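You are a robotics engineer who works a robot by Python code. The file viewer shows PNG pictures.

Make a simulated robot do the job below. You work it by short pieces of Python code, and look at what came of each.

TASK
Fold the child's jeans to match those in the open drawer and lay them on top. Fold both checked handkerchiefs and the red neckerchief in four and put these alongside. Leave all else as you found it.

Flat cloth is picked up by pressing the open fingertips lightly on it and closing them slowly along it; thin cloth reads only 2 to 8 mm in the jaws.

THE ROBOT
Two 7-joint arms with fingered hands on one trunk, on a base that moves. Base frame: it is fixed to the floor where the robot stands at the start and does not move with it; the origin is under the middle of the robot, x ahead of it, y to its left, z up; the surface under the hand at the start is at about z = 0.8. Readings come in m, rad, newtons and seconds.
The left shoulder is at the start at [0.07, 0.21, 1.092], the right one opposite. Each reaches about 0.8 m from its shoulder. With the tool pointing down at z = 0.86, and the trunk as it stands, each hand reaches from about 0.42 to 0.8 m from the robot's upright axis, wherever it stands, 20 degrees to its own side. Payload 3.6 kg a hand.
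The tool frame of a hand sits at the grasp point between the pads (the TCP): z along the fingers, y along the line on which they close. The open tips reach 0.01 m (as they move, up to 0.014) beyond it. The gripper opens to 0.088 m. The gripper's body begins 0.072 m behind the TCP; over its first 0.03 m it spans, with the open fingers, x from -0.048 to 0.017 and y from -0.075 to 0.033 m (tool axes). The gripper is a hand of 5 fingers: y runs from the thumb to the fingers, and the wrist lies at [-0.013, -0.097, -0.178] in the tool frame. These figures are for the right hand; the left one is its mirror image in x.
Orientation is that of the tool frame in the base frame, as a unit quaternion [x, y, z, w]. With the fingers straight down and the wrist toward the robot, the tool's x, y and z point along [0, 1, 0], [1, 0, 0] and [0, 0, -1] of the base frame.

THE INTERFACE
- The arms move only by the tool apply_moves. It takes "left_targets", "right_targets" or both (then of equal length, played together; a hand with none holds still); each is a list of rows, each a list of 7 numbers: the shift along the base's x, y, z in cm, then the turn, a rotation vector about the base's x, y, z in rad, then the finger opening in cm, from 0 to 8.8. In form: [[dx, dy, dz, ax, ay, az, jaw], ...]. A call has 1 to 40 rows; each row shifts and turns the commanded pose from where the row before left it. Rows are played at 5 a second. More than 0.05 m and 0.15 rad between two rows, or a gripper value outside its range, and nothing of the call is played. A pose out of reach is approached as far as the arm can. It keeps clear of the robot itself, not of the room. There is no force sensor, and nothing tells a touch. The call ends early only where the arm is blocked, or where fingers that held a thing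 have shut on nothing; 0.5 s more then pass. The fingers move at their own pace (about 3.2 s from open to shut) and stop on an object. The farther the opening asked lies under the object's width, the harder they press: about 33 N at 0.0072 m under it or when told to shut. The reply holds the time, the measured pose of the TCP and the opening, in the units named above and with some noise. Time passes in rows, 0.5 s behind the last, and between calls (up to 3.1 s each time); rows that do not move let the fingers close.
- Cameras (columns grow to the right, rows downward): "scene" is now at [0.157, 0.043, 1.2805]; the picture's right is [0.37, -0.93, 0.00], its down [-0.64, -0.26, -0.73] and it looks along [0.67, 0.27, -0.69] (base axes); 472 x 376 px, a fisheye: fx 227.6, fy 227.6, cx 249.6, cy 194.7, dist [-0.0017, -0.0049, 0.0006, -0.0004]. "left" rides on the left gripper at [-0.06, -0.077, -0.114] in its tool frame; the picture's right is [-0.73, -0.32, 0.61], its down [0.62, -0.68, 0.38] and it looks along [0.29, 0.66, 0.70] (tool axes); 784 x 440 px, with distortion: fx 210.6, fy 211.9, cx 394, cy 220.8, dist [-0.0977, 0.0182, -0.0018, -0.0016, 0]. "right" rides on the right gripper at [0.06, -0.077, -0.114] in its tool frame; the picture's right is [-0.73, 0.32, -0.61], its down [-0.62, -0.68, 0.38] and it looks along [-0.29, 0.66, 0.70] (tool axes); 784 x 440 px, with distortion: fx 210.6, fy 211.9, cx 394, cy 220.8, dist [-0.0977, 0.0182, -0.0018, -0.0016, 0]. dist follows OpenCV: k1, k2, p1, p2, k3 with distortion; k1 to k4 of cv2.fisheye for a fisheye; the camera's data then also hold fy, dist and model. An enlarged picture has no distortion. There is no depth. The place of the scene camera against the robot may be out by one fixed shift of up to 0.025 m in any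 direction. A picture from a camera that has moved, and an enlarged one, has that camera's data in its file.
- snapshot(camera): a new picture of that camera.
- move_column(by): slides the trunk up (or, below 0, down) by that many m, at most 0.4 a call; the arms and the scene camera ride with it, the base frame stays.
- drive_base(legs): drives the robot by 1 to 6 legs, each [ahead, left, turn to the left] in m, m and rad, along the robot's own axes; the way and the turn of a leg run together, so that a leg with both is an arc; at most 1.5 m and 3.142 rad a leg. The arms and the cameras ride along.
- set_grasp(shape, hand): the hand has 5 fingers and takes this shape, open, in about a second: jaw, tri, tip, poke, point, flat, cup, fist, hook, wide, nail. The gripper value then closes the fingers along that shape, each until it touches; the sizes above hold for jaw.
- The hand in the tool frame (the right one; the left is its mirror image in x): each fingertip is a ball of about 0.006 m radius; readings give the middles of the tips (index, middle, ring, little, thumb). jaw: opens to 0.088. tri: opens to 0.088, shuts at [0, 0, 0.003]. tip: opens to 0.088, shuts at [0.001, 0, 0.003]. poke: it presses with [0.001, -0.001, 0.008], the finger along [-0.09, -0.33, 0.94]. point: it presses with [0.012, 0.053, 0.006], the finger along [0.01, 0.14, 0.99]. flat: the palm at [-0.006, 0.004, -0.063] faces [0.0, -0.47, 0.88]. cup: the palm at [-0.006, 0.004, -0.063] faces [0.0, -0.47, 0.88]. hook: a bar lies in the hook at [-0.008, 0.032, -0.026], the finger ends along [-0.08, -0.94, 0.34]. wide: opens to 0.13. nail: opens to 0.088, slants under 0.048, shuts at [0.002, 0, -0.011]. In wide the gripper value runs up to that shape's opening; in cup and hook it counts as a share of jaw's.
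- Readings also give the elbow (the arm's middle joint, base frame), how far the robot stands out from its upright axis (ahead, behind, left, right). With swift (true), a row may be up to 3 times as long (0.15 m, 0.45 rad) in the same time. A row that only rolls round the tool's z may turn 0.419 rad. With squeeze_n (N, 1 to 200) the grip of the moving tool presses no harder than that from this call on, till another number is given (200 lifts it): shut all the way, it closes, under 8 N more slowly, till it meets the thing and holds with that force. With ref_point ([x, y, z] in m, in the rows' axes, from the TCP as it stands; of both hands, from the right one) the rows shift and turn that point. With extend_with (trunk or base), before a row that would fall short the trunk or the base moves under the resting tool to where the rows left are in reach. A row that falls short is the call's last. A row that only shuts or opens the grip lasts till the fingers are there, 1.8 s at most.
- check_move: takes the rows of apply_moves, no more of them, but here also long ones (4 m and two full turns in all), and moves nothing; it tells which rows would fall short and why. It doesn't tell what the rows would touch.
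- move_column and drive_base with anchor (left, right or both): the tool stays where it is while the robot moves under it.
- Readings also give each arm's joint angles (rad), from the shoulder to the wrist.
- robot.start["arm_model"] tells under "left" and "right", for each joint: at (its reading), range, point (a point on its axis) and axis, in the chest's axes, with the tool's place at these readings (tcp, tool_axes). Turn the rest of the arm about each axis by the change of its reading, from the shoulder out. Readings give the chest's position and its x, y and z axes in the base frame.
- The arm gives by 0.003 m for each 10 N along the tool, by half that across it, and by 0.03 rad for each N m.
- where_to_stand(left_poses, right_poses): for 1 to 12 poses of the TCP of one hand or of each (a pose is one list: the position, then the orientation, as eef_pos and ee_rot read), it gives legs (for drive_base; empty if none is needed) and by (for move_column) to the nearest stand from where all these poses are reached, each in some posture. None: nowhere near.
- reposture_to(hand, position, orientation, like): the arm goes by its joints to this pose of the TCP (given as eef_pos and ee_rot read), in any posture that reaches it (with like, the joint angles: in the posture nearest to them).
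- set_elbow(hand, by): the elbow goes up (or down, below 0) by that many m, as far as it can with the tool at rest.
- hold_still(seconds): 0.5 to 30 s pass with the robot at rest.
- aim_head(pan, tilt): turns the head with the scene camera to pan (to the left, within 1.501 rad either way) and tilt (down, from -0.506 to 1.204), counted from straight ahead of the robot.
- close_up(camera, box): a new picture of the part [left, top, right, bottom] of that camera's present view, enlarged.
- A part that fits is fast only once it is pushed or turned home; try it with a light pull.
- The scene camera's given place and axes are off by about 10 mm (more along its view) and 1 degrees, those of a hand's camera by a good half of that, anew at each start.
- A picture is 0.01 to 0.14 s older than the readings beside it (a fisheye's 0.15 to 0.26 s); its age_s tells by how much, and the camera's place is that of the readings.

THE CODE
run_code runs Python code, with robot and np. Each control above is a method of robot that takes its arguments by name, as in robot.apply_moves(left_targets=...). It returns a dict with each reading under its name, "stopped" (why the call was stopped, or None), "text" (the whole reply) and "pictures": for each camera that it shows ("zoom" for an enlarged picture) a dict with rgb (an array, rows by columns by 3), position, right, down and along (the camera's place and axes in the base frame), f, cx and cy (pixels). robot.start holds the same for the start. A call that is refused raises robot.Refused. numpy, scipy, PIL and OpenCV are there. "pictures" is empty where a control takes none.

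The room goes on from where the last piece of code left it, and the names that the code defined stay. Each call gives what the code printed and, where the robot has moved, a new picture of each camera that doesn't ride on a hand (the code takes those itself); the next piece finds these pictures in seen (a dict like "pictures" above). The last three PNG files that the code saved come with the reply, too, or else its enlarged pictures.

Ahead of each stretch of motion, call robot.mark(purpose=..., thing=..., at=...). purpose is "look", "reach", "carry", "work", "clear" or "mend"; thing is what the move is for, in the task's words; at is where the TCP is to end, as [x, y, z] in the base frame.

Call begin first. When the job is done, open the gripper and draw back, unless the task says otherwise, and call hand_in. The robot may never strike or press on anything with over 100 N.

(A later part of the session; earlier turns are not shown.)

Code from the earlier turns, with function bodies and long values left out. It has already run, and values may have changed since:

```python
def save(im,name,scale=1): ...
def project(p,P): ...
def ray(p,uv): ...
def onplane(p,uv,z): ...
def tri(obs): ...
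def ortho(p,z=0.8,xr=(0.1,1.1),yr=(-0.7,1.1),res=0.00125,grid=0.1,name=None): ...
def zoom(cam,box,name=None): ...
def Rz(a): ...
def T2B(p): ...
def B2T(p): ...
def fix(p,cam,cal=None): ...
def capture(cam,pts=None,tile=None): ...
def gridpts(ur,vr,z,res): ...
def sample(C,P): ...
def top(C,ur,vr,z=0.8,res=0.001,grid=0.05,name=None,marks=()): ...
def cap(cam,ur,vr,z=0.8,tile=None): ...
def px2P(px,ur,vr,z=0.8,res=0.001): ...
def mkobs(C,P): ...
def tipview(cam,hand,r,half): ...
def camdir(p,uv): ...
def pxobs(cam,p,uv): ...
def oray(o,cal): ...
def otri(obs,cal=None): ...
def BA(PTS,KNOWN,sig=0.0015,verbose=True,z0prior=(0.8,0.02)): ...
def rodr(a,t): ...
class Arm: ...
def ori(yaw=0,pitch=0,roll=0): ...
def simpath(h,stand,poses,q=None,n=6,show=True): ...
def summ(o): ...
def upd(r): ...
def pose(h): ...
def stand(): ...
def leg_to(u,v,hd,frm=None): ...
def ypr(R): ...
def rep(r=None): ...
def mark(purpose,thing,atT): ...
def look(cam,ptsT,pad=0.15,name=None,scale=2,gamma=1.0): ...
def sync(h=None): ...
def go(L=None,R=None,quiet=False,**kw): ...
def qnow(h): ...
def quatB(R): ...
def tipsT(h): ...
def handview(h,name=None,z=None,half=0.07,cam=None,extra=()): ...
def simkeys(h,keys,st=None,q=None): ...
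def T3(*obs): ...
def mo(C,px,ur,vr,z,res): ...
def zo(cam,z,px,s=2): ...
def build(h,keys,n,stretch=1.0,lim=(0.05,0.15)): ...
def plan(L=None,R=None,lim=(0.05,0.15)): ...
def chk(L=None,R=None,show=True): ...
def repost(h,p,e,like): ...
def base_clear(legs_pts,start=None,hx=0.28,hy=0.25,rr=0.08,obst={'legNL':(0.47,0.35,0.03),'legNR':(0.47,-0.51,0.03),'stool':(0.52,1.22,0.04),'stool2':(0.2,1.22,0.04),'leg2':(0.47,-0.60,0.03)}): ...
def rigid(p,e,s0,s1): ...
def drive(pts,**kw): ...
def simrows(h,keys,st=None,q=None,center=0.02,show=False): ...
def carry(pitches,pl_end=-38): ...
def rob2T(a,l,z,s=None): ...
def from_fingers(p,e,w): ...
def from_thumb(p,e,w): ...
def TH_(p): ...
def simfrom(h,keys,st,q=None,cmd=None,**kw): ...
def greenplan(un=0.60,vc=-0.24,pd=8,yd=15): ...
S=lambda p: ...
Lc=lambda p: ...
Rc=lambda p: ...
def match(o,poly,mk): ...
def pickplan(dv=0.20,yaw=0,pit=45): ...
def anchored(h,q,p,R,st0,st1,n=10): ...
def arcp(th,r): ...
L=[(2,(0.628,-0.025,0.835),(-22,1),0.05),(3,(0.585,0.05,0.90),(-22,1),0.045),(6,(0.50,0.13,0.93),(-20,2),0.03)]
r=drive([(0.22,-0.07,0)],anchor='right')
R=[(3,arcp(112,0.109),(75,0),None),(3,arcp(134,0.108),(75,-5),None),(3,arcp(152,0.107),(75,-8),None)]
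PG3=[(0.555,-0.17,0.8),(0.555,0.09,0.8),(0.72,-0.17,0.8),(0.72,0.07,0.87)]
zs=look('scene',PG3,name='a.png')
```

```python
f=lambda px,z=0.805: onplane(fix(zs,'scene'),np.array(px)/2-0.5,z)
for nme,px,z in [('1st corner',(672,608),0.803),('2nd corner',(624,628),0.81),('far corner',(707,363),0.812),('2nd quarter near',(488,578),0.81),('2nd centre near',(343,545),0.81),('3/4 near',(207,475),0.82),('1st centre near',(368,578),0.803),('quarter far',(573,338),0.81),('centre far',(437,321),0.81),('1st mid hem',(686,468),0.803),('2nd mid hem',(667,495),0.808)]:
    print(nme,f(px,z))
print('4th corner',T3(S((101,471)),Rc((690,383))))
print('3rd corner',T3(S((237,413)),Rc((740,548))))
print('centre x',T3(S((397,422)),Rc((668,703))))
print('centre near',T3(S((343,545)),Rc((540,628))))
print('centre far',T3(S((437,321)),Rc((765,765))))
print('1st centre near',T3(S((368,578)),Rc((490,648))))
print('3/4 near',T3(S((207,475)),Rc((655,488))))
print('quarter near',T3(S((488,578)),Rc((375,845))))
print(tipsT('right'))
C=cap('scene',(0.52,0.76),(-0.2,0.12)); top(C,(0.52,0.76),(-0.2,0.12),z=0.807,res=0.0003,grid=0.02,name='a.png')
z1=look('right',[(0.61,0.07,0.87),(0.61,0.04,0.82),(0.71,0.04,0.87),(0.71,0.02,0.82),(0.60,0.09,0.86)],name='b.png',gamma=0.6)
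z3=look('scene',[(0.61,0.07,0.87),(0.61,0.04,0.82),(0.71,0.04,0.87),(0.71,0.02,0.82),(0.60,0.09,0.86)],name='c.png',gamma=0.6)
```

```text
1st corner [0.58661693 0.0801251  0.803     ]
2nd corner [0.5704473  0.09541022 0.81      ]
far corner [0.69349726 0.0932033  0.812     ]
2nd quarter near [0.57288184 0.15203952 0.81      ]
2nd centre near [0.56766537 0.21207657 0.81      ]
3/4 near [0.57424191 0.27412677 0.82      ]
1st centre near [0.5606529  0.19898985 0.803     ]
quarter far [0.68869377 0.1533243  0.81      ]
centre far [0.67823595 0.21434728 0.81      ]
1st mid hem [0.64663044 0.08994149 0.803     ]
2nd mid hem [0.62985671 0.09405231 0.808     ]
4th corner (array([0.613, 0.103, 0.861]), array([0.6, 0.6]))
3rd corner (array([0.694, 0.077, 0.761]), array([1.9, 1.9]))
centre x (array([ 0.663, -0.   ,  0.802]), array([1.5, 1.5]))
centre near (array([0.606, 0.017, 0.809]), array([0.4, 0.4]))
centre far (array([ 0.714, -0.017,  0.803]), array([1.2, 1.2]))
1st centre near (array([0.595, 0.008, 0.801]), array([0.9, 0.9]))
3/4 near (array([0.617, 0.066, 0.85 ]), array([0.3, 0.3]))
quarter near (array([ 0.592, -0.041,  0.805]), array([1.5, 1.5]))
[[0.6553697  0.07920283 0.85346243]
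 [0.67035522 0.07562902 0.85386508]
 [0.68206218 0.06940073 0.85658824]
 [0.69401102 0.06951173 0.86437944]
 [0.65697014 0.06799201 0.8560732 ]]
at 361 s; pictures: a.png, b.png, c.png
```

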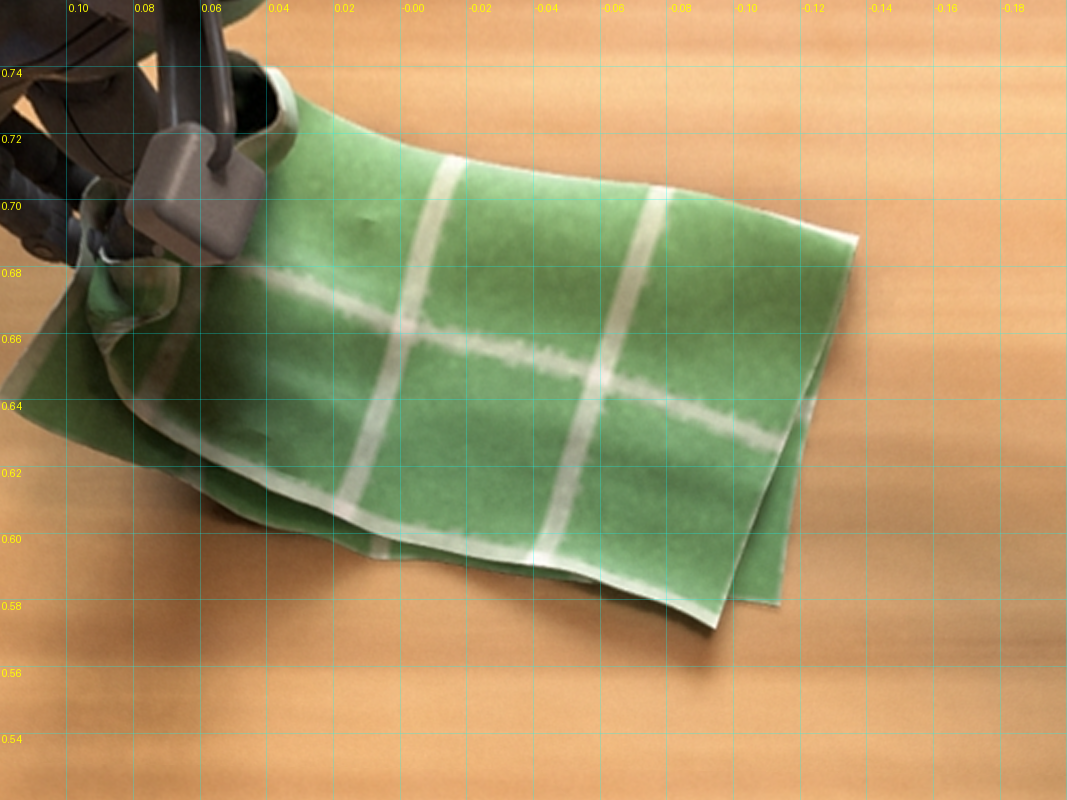

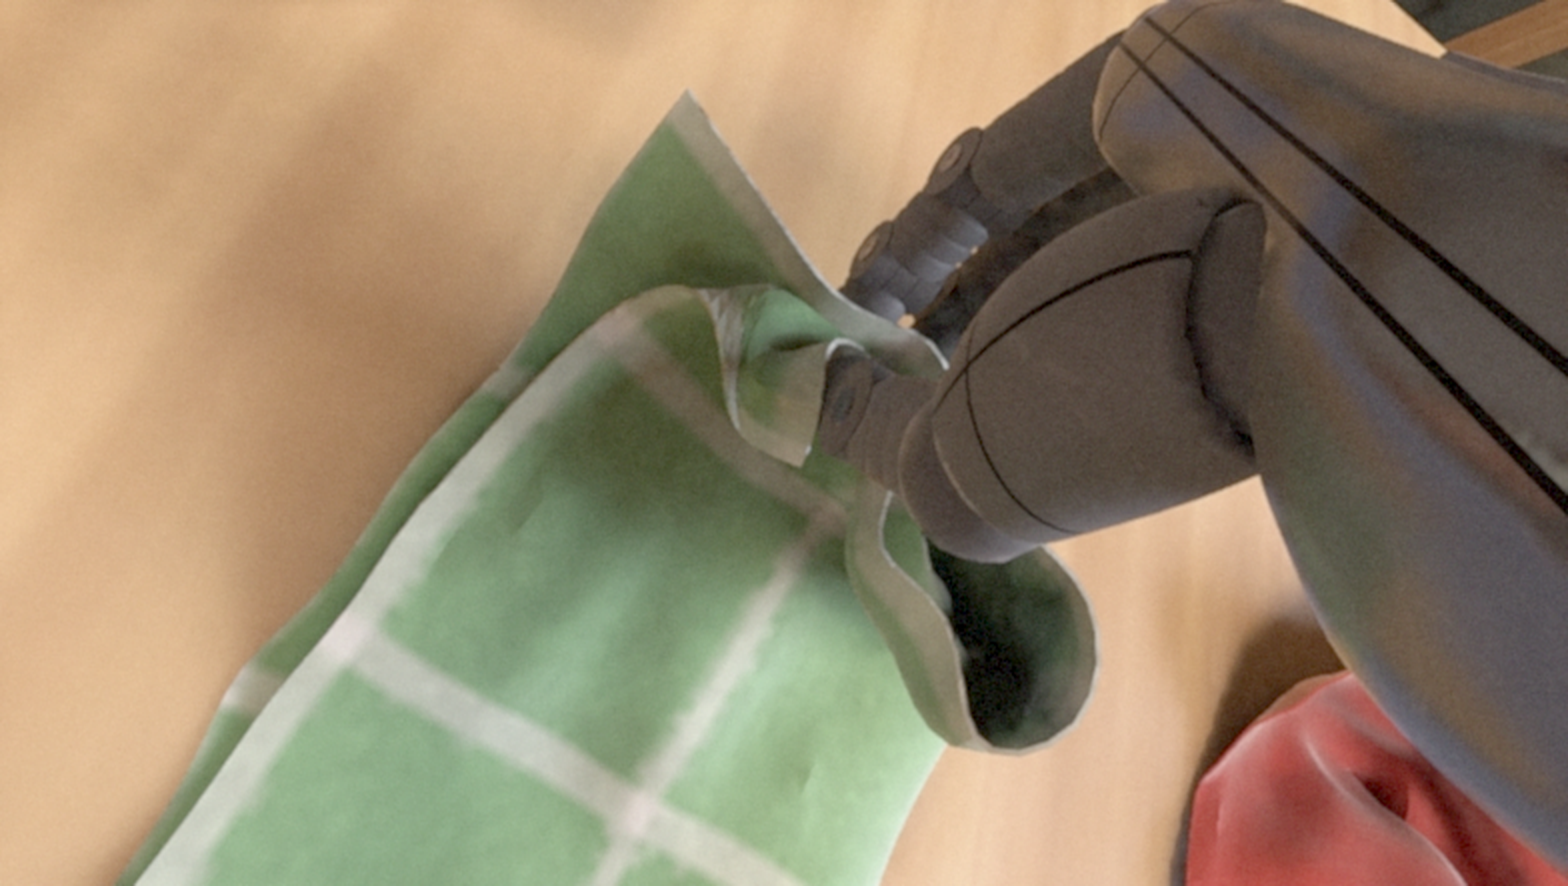

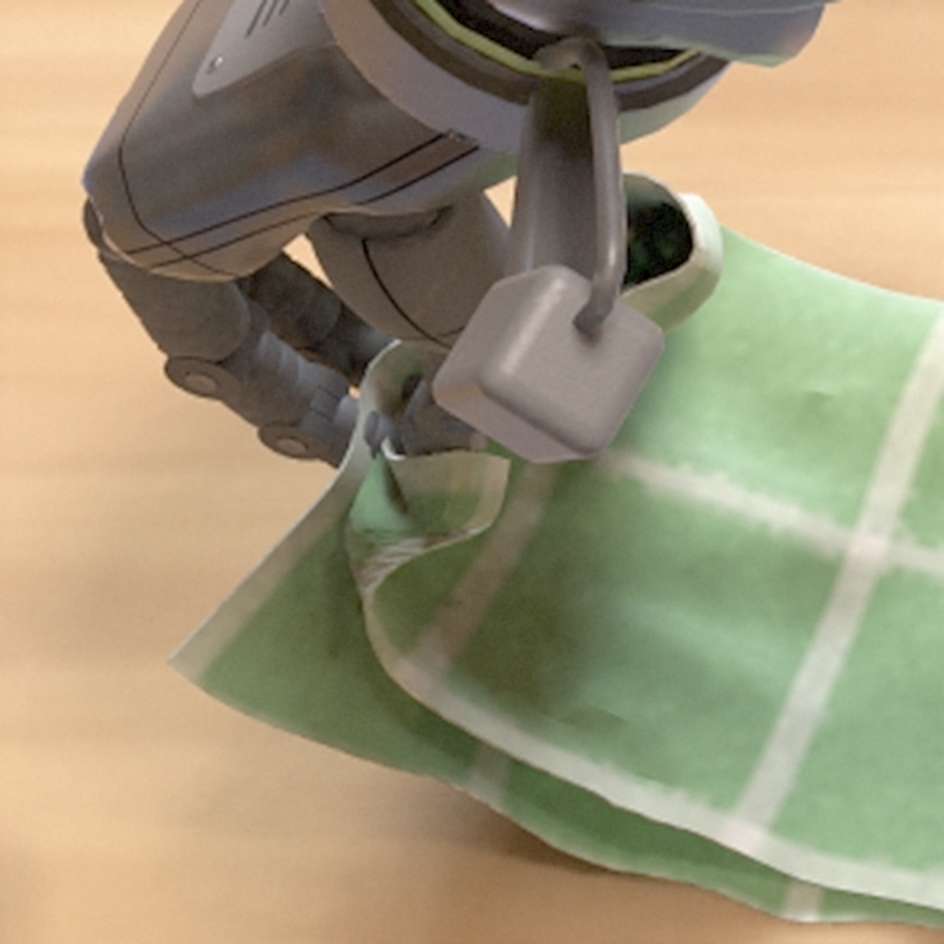

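```python
for pl in (24,30):
    R=[(2,(0.654,0.052,0.872),(75,-3),None),(2,(0.648,0.018,0.884),(74,4),None),(2,(0.641,-0.022,0.884),(74,11),None),(2,(0.634,-0.058,0.871),(73,17),None),(2,(0.629,-0.083,0.850),(73,pl-3),None),(2,(0.626,-0.096,0.833),(73,pl),None),(1,(0.6255,-0.098,0.829),(73,pl),None)]
    simrows('right',R,show=(pl==30))
    print(chk(None,R))
```

```text
right err 0.000 margin 0.48 j4 q6 -0.77..-0.08 q2max 0.84 elbow zmin 1.09 end [ 1.19  0.84 -1.9   1.98  0.92 -0.08  0.14] [ 0.49 -0.5   1.09]
check (13 rows): every row is in reach
True
right err 0.000 margin 0.48 j4 q6 -0.77..0.07 q2max 0.86 elbow zmin 1.08 end [ 1.15  0.86 -1.91  1.95  0.86  0.07  0.16] [ 0.49 -0.5   1.08]
[[ 1.44  0.11 -1.82  1.55  1.32 -0.77  0.23]
 [ 1.44  0.18 -1.82  1.64  1.27 -0.74  0.26]
 [ 1.44  0.27 -1.81  1.74  1.21 -0.69  0.31]
 [ 1.42  0.37 -1.8   1.83  1.14 -0.64  0.34]
 [ 1.4   0.47 -1.8   1.9   1.08 -0.58  0.34]
 [ 1.37  0.56 -1.8   1.96  1.04 -0.52  0.32]
 [ 1.33  0.65 -1.8   2.01  0.99 -0.45  0.3 ]
 [ 1.28  0.73 -1.8   2.03  0.95 -0.37  0.28]
 [ 1.22  0.8  -1.81  2.02  0.91 -0.23  0.23]
 [ 1.18  0.84 -1.84  2.    0.89 -0.08  0.19]
 [ 1.16  0.86 -1.87  1.97  0.88  0.01  0.17]
 [ 1.16  0.86 -1.9   1.95  0.87  0.06  0.16]
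 [ 1.15  0.86 -1.91  1.95  0.86  0.07  0.16]]
check (13 rows): every row is in reach
True
at 361 s; pictures: scene
```

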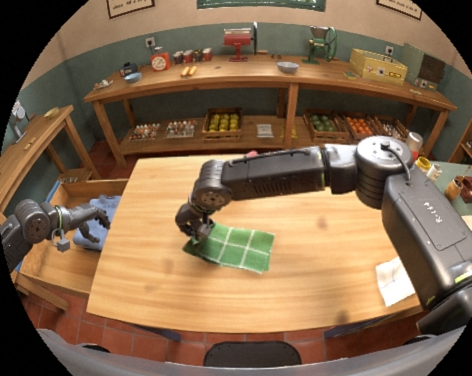

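```python
R=[(2,(0.654,0.052,0.872),(75,-3),None),(2,(0.648,0.018,0.884),(74,4),None),(2,(0.641,-0.022,0.884),(74,10),None),(2,(0.634,-0.058,0.871),(73,15),None),(2,(0.629,-0.081,0.850),(73,19),None),(2,(0.627,-0.092,0.835),(73,21),None)]
mark('work','green checked handkerchief',(0.627,-0.092,0.835))
go(None,R)
PG3=[(0.555,-0.15,0.8),(0.57,0.03,0.8),(0.70,-0.16,0.8),(0.73,0.0,0.85)]
zs=look('scene',PG3,name='a.png'); zl=look('left',PG3,name='b.png'); zr=look('right',PG3,name='c.png',gamma=0.7)
```

```text
right dev mm [-0.7 -1.4  0.4] deg [ 0.1  0.1 -0. ]
left [0.6094 0.3017 0.9291] [-19.9   1.7  -0.1] w 0.0299 q [ 1.86  1.84 -2.07  2.23  1.3  -0.77  0.11] elbow [0.24 0.44 1.15]
right [ 0.6263 -0.0934  0.8354] [72.9 21.1  0.1] w 0.0049 q [ 1.23  0.84 -1.9   2.01  0.92 -0.16  0.18] elbow [ 0.5  -0.49  1.09]
stand [ 0.222 -0.074 -0.172  1.177] t 363.9
at 364 s; pictures: scene, a.png, b.png, c.png
```

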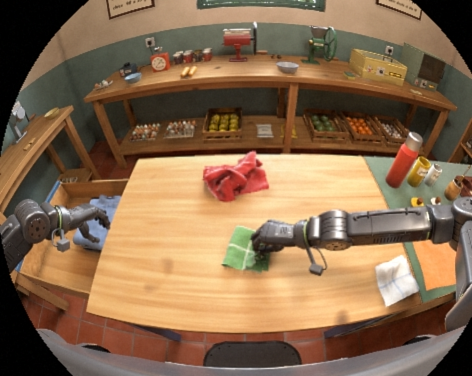

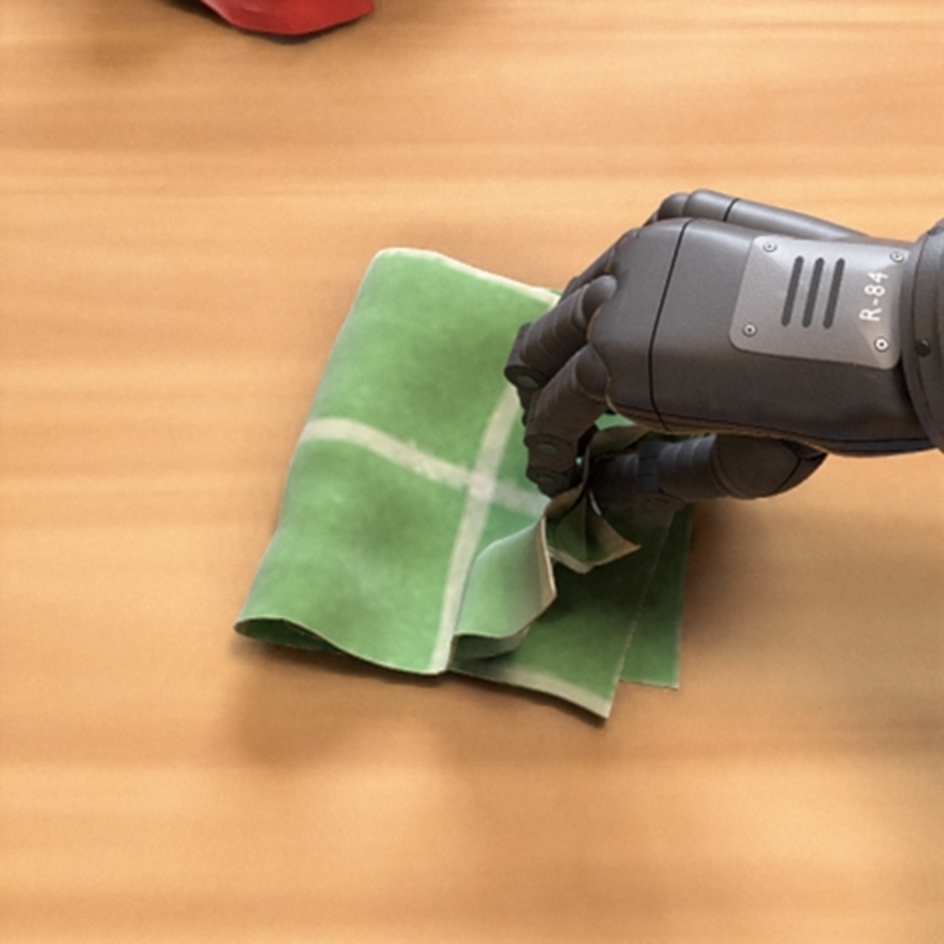

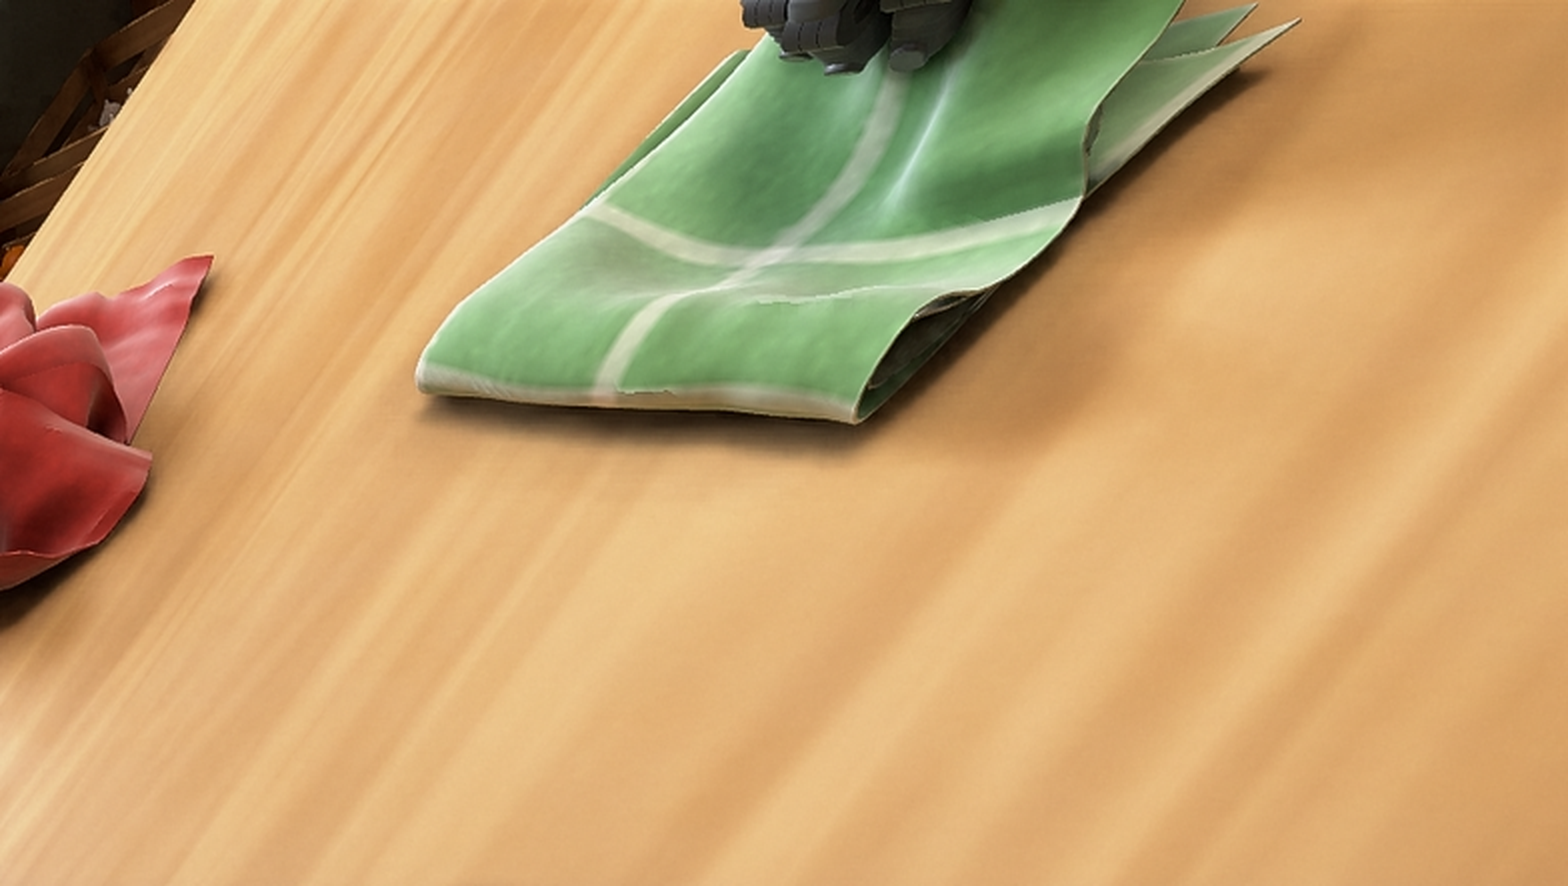

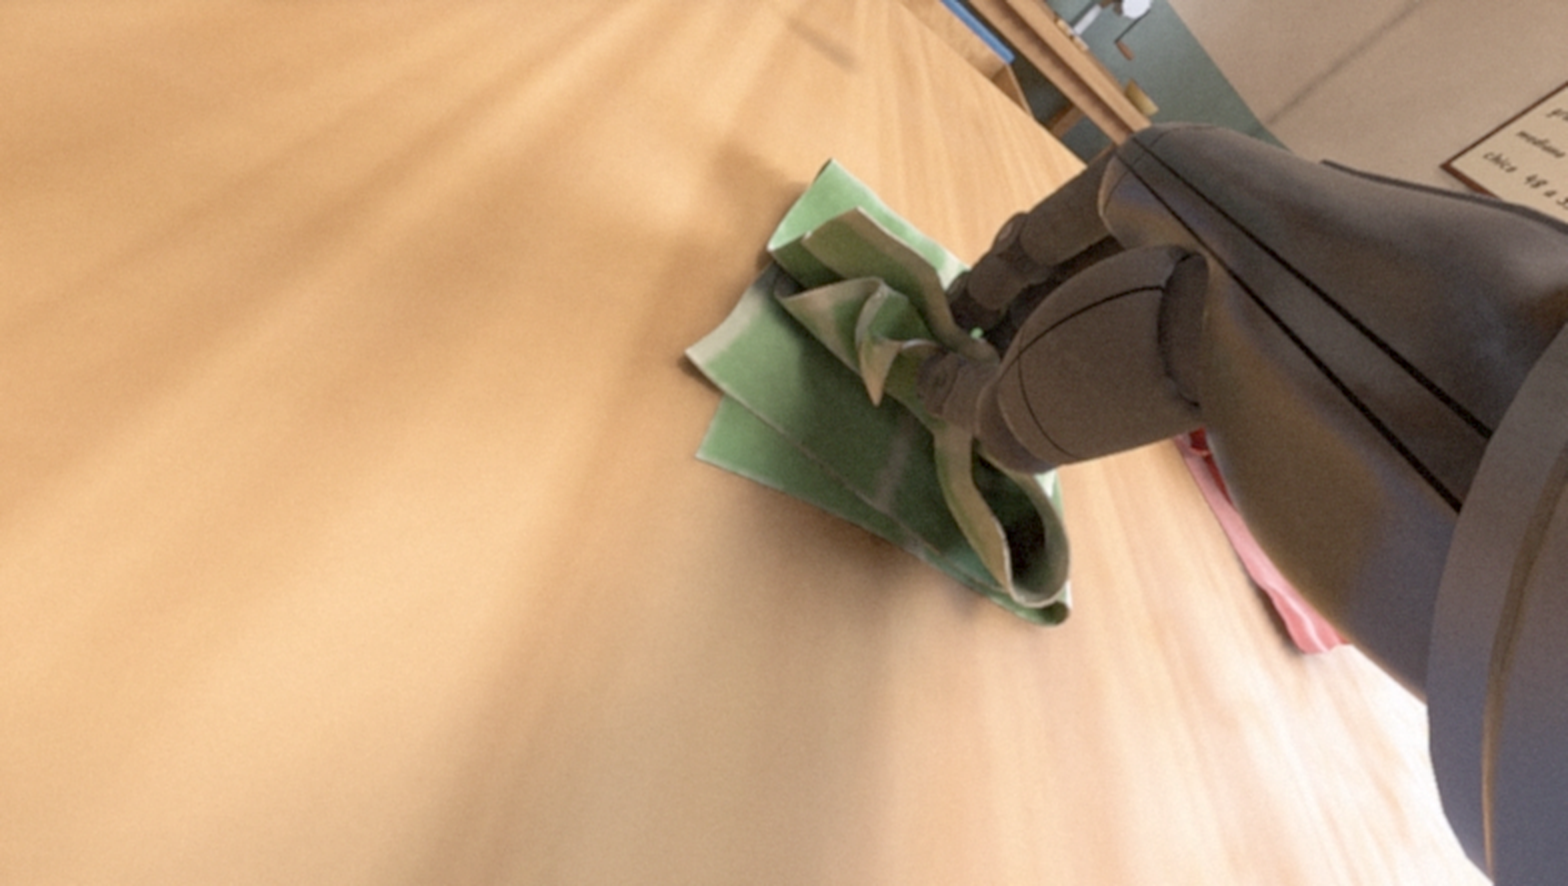

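```python
PZ=[(0.565,-0.12,0.805),(0.58,-0.04,0.81),(0.66,-0.13,0.805),(0.66,-0.06,0.85)]
print('4th corner',T3(S((555,595)),Rc((858,208))),T3(S((520,637)),Rc((805,235))))
print('3rd corner',T3(S((638,547)),Rc((877,403))))
print('2nd',T3(S((607,716)),Rc((685,352)),Lc((1299,19))),'1st',T3(S((678,688)),Rc((697,457)),Lc((1255,5))))
print('fold near',T3(S((235,628)),Lc((860,415))),'fold far',T3(S((380,252)),Lc((420,370))))
print('3/4 near',T3(S((440,670)),Lc((1075,208))),'3/4 x',T3(S((480,485)),Lc((770,255))))
print(tipsT('right'))
zs=look('scene',PZ,name='a.png',gamma=0.6); zr=look('right',PZ,name='b.png',gamma=0.6)
```

```text
4th corner (array([ 0.583, -0.08 ,  0.855]), array([1., 1.])) (array([ 0.58 , -0.072,  0.835]), array([0.8, 0.8]))
3rd corner (array([ 0.609, -0.104,  0.826]), array([0.9, 0.9]))
2nd (array([ 0.57 , -0.094,  0.807]), array([1.1, 1.2, 0.5])) 1st (array([ 0.581, -0.114,  0.8  ]), array([1.1, 1. , 0.6]))
fold near (array([0.595, 0.005, 0.809]), array([0.9, 0.9])) fold far (array([ 0.713, -0.031,  0.812]), array([0.7, 0.7]))
3/4 near (array([ 0.584, -0.05 ,  0.807]), array([0.2, 0.2])) 3/4 x (array([ 0.64 , -0.061,  0.804]), array([0.2, 0.2]))
[[ 0.6242837  -0.08300237  0.83536889]
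 [ 0.63679823 -0.08892019  0.83467891]
 [ 0.64877128 -0.09833132  0.83638968]
 [ 0.66043833 -0.10264894  0.8462719 ]
 [ 0.62506902 -0.09647799  0.83315735]]
at 364 s; pictures: a.png, b.png
```

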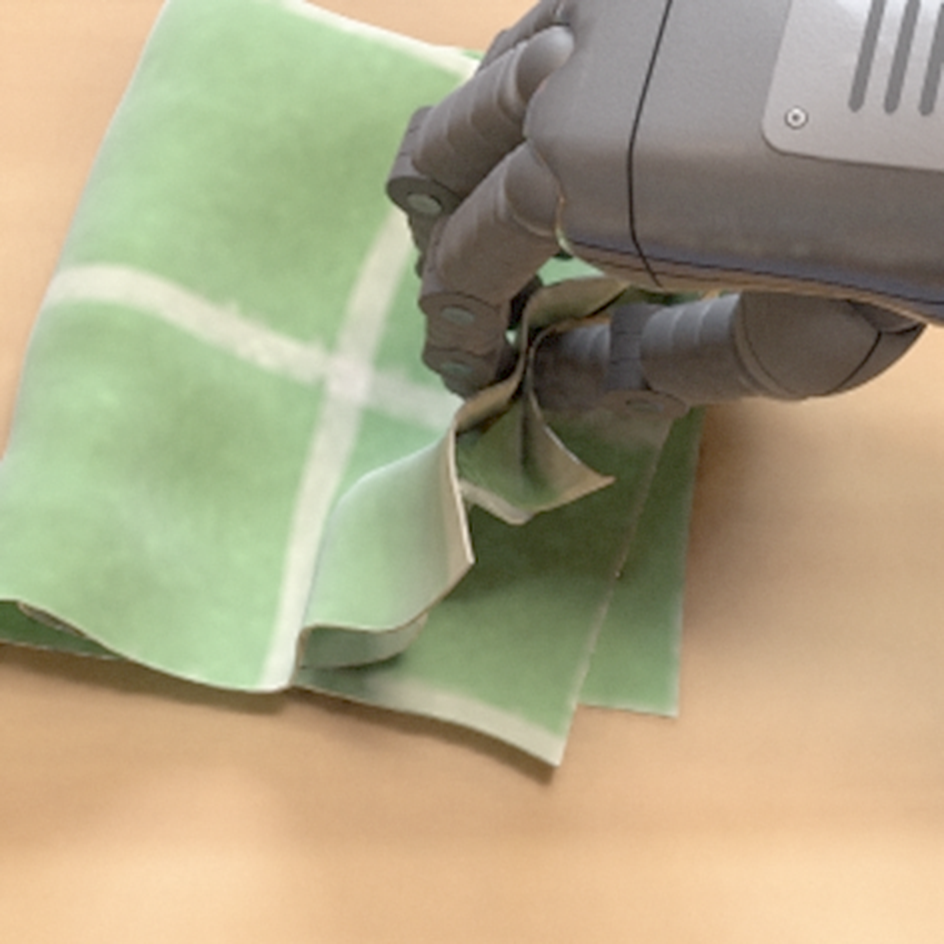

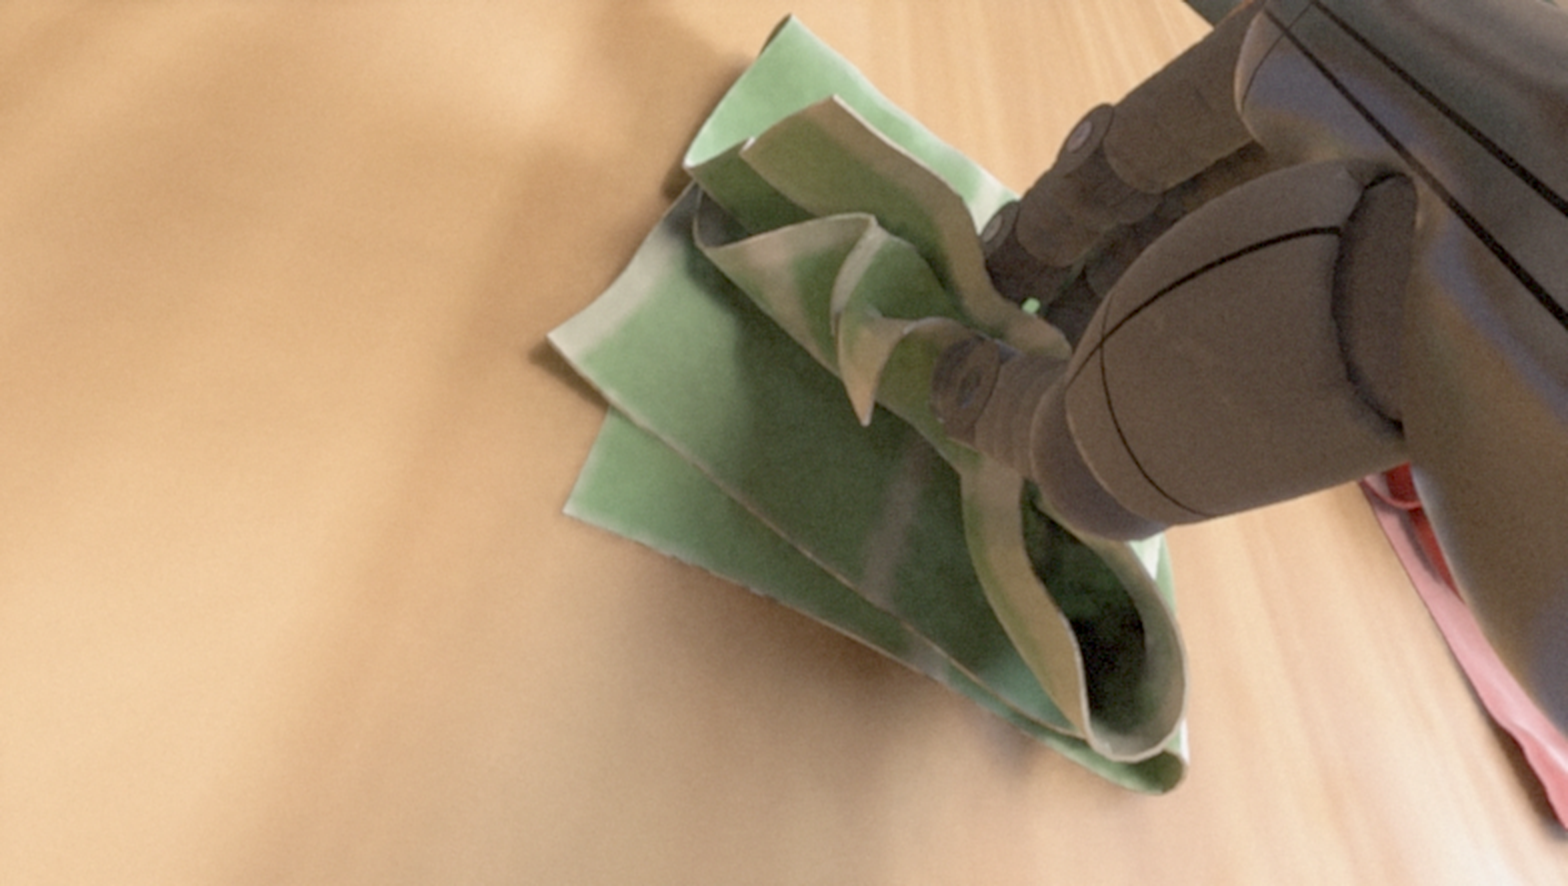

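```python
R=[(2,(0.6237,-0.101,0.8235),(73,23),None),
   (2,from_thumb((0.622,-0.104,0.8195),(73,23),0.015),(73,23),0.015),
   (1,None,None,None),
   (4,from_thumb((0.597,-0.100,0.8185),(73,19),0.017),(73,19),0.017)]
R2=[(3,from_thumb((0.575,-0.115,0.8185),(73,12),0.018),(73,12),0.018),(3,from_thumb((0.555,-0.145,0.819),(73,10),0.018),(73,10),0.018),(3,(0.545,-0.17,0.87),(70,6),0.02)]
simrows('right',R+R2)
if chk(None,R+R2):
    mark('work','green checked handkerchief',R[-1][1])
    go(None,R)
    zs=look('scene',PZ,name='a.png',gamma=0.6); zr=look('right',PZ,name='b.png',gamma=0.6)
```

```text
right err 0.000 margin 0.10 j4 q6 -0.62..-0.09 q2max 1.13 elbow zmin 1.06 end [ 1.16  1.13 -1.73  2.41  0.91 -0.62  0.21] [ 0.43 -0.55  1.11]
check (18 rows): every row is in reach
right dev mm [-0.2 -1.6  1. ] deg [0.  0.1 0.1]
left [0.6094 0.3017 0.9291] [-19.9   1.7  -0.1] w 0.0299 q [ 1.86  1.84 -2.07  2.23  1.3  -0.77  0.11] elbow [0.24 0.44 1.15]
right [ 0.6006 -0.0891  0.8261] [73.  19.   0.1] w 0.0187 q [ 1.08  0.86 -1.76  2.08  0.8  -0.29  0.22] elbow [ 0.48 -0.5   1.07]
stand [ 0.222 -0.073 -0.172  1.177] t 366.1
at 366 s; pictures: scene, a.png, b.png
```

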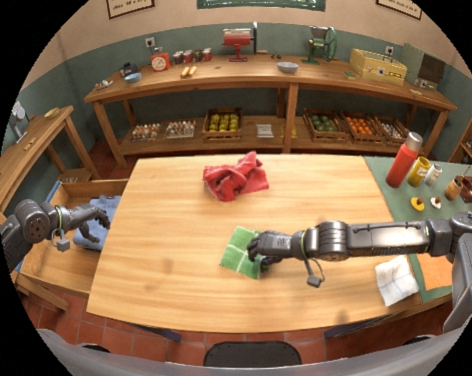

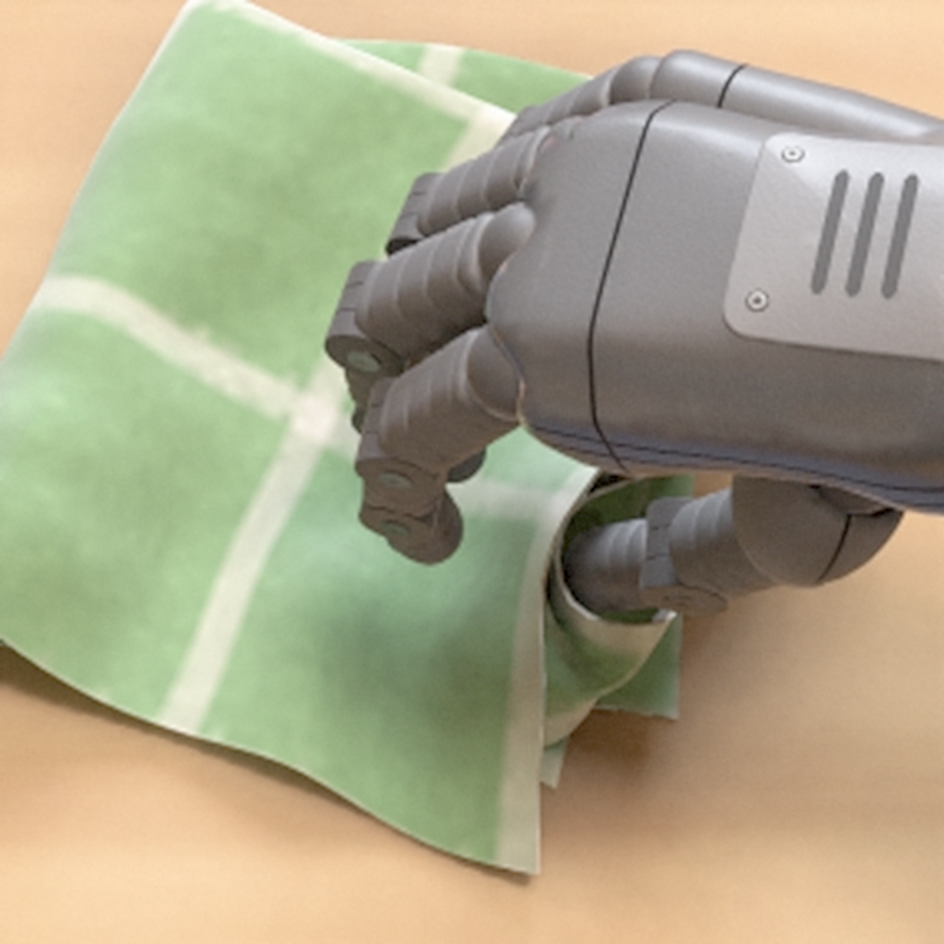

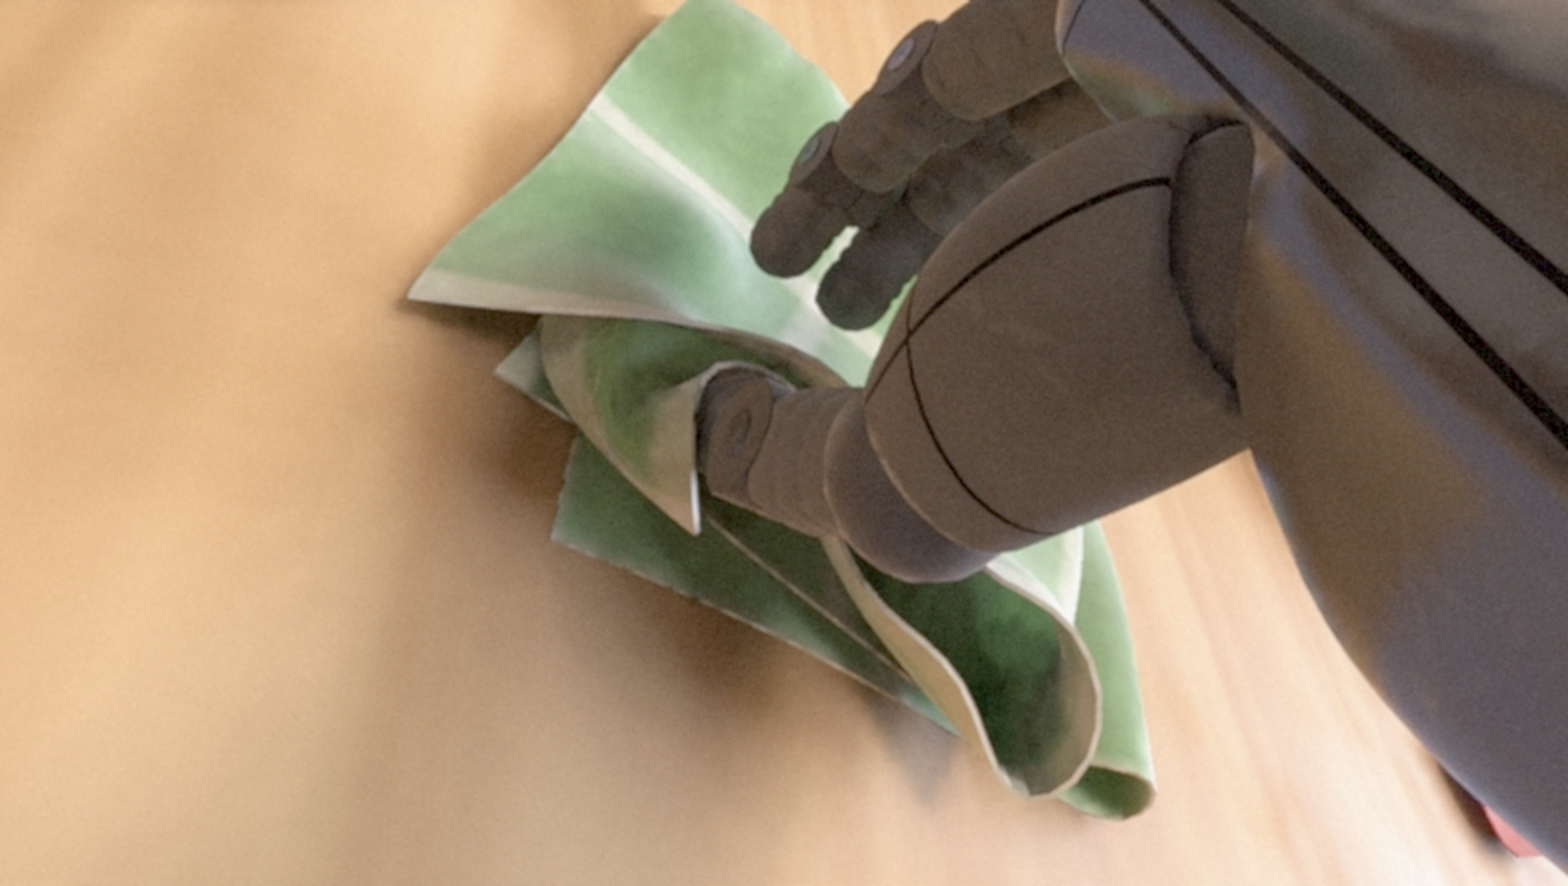

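```python
print('4th',T3(S((537,875)),Rc((408,298))),'3rd',T3(S((675,612)),Rc((696,533))),'2nd',T3(S((558,785)),Rc((495,373))),'1st',T3(S((678,717)),Rc((553,540))))
print(tipsT('right'))
zl=look('left',PG3,name='a.png')
```

```text
4th (array([ 0.554, -0.09 ,  0.806]), array([0.6, 0.6])) 3rd (array([ 0.593, -0.114,  0.812]), array([0.3, 0.3])) 2nd (array([ 0.568, -0.094,  0.803]), array([0.9, 0.9])) 1st (array([ 0.58 , -0.114,  0.802]), array([0.8, 0.8]))
[[ 0.59941322 -0.07388256  0.82805639]
 [ 0.61372263 -0.07872373  0.82754296]
 [ 0.62712553 -0.08211193  0.83143943]
 [ 0.63775985 -0.08811138  0.84001952]
 [ 0.5966544  -0.10214506  0.81983023]]
at 366 s; pictures: a.png
```

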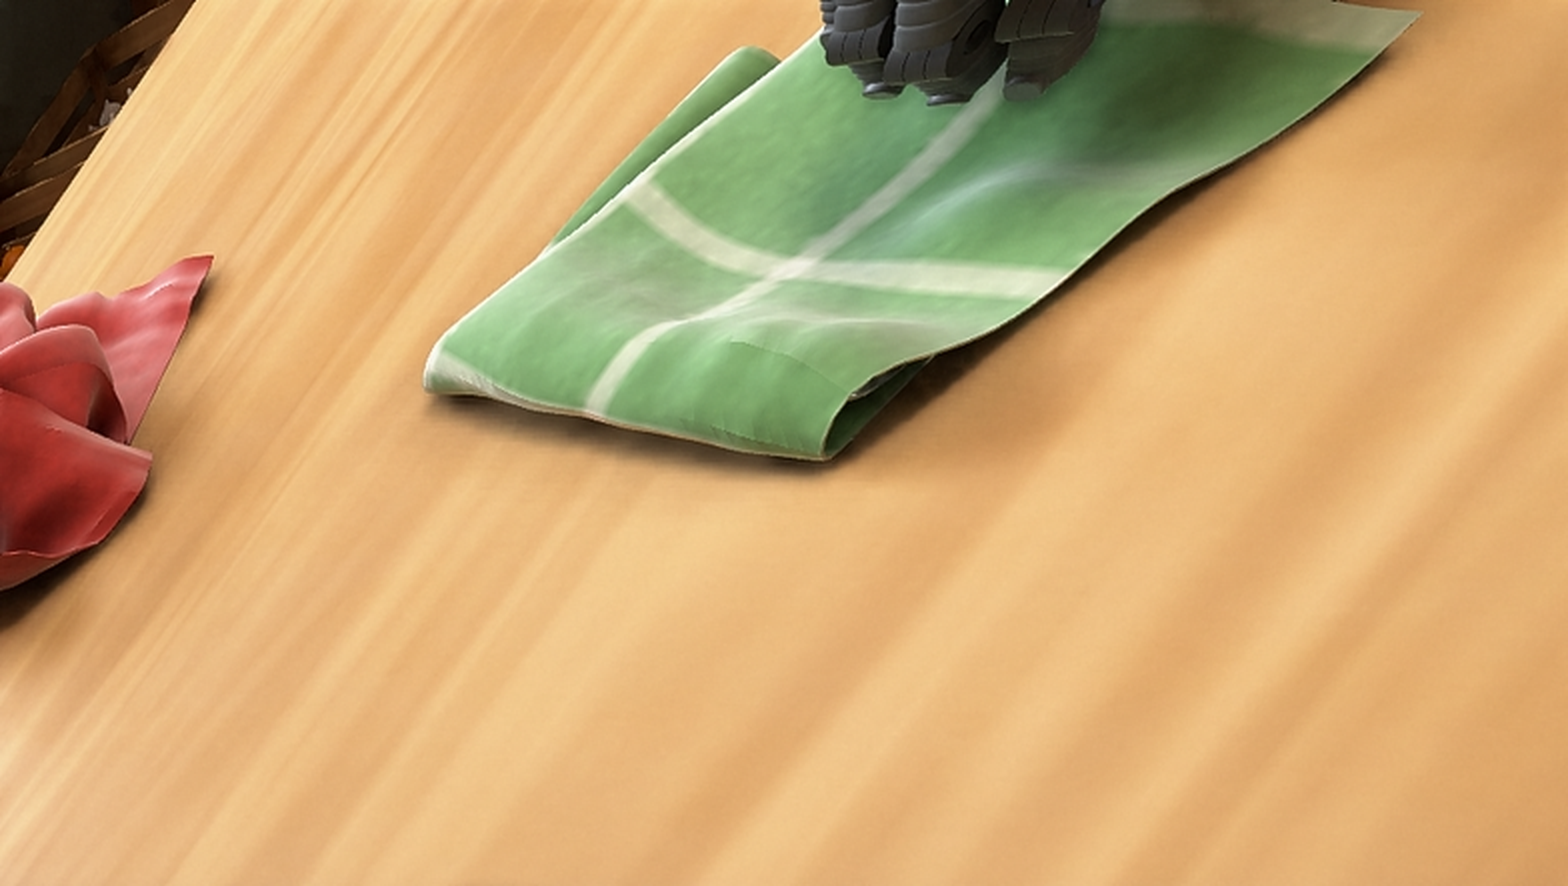

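```python
fp=np.array([0.604,-0.0765,0.828])
R=[(5,from_fingers(fp,(73,6),0.055),(73,6),0.055),(2,None,None,None)]
if chk(None,R):
    mark('clear','green checked handkerchief',R[0][1])
    go(None,R)
    PZ=[(0.545,-0.13,0.805),(0.56,-0.02,0.81),(0.68,-0.15,0.805),(0.68,-0.06,0.83)]
    zs=look('scene',PZ,name='a.png',gamma=0.6); zr=look('right',PZ,name='b.png',gamma=0.6)
```

```text
check (7 rows): every row is in reach
right dev mm [-0.8 -1.2  0.7] deg [-0.1  0.1  0. ]
left [0.6094 0.3017 0.9291] [-19.9   1.7  -0.1] w 0.0299 q [ 1.86  1.84 -2.07  2.23  1.3  -0.77  0.11] elbow [0.24 0.44 1.15]
right [ 0.5934 -0.1099  0.8284] [73.   5.8  0. ] w 0.0528 q [ 1.21  0.83 -1.81  2.14  0.91 -0.55  0.23] elbow [ 0.5  -0.49  1.09]
stand [ 0.222 -0.074 -0.172  1.177] t 367.5
at 368 s; pictures: scene, a.png, b.png
```

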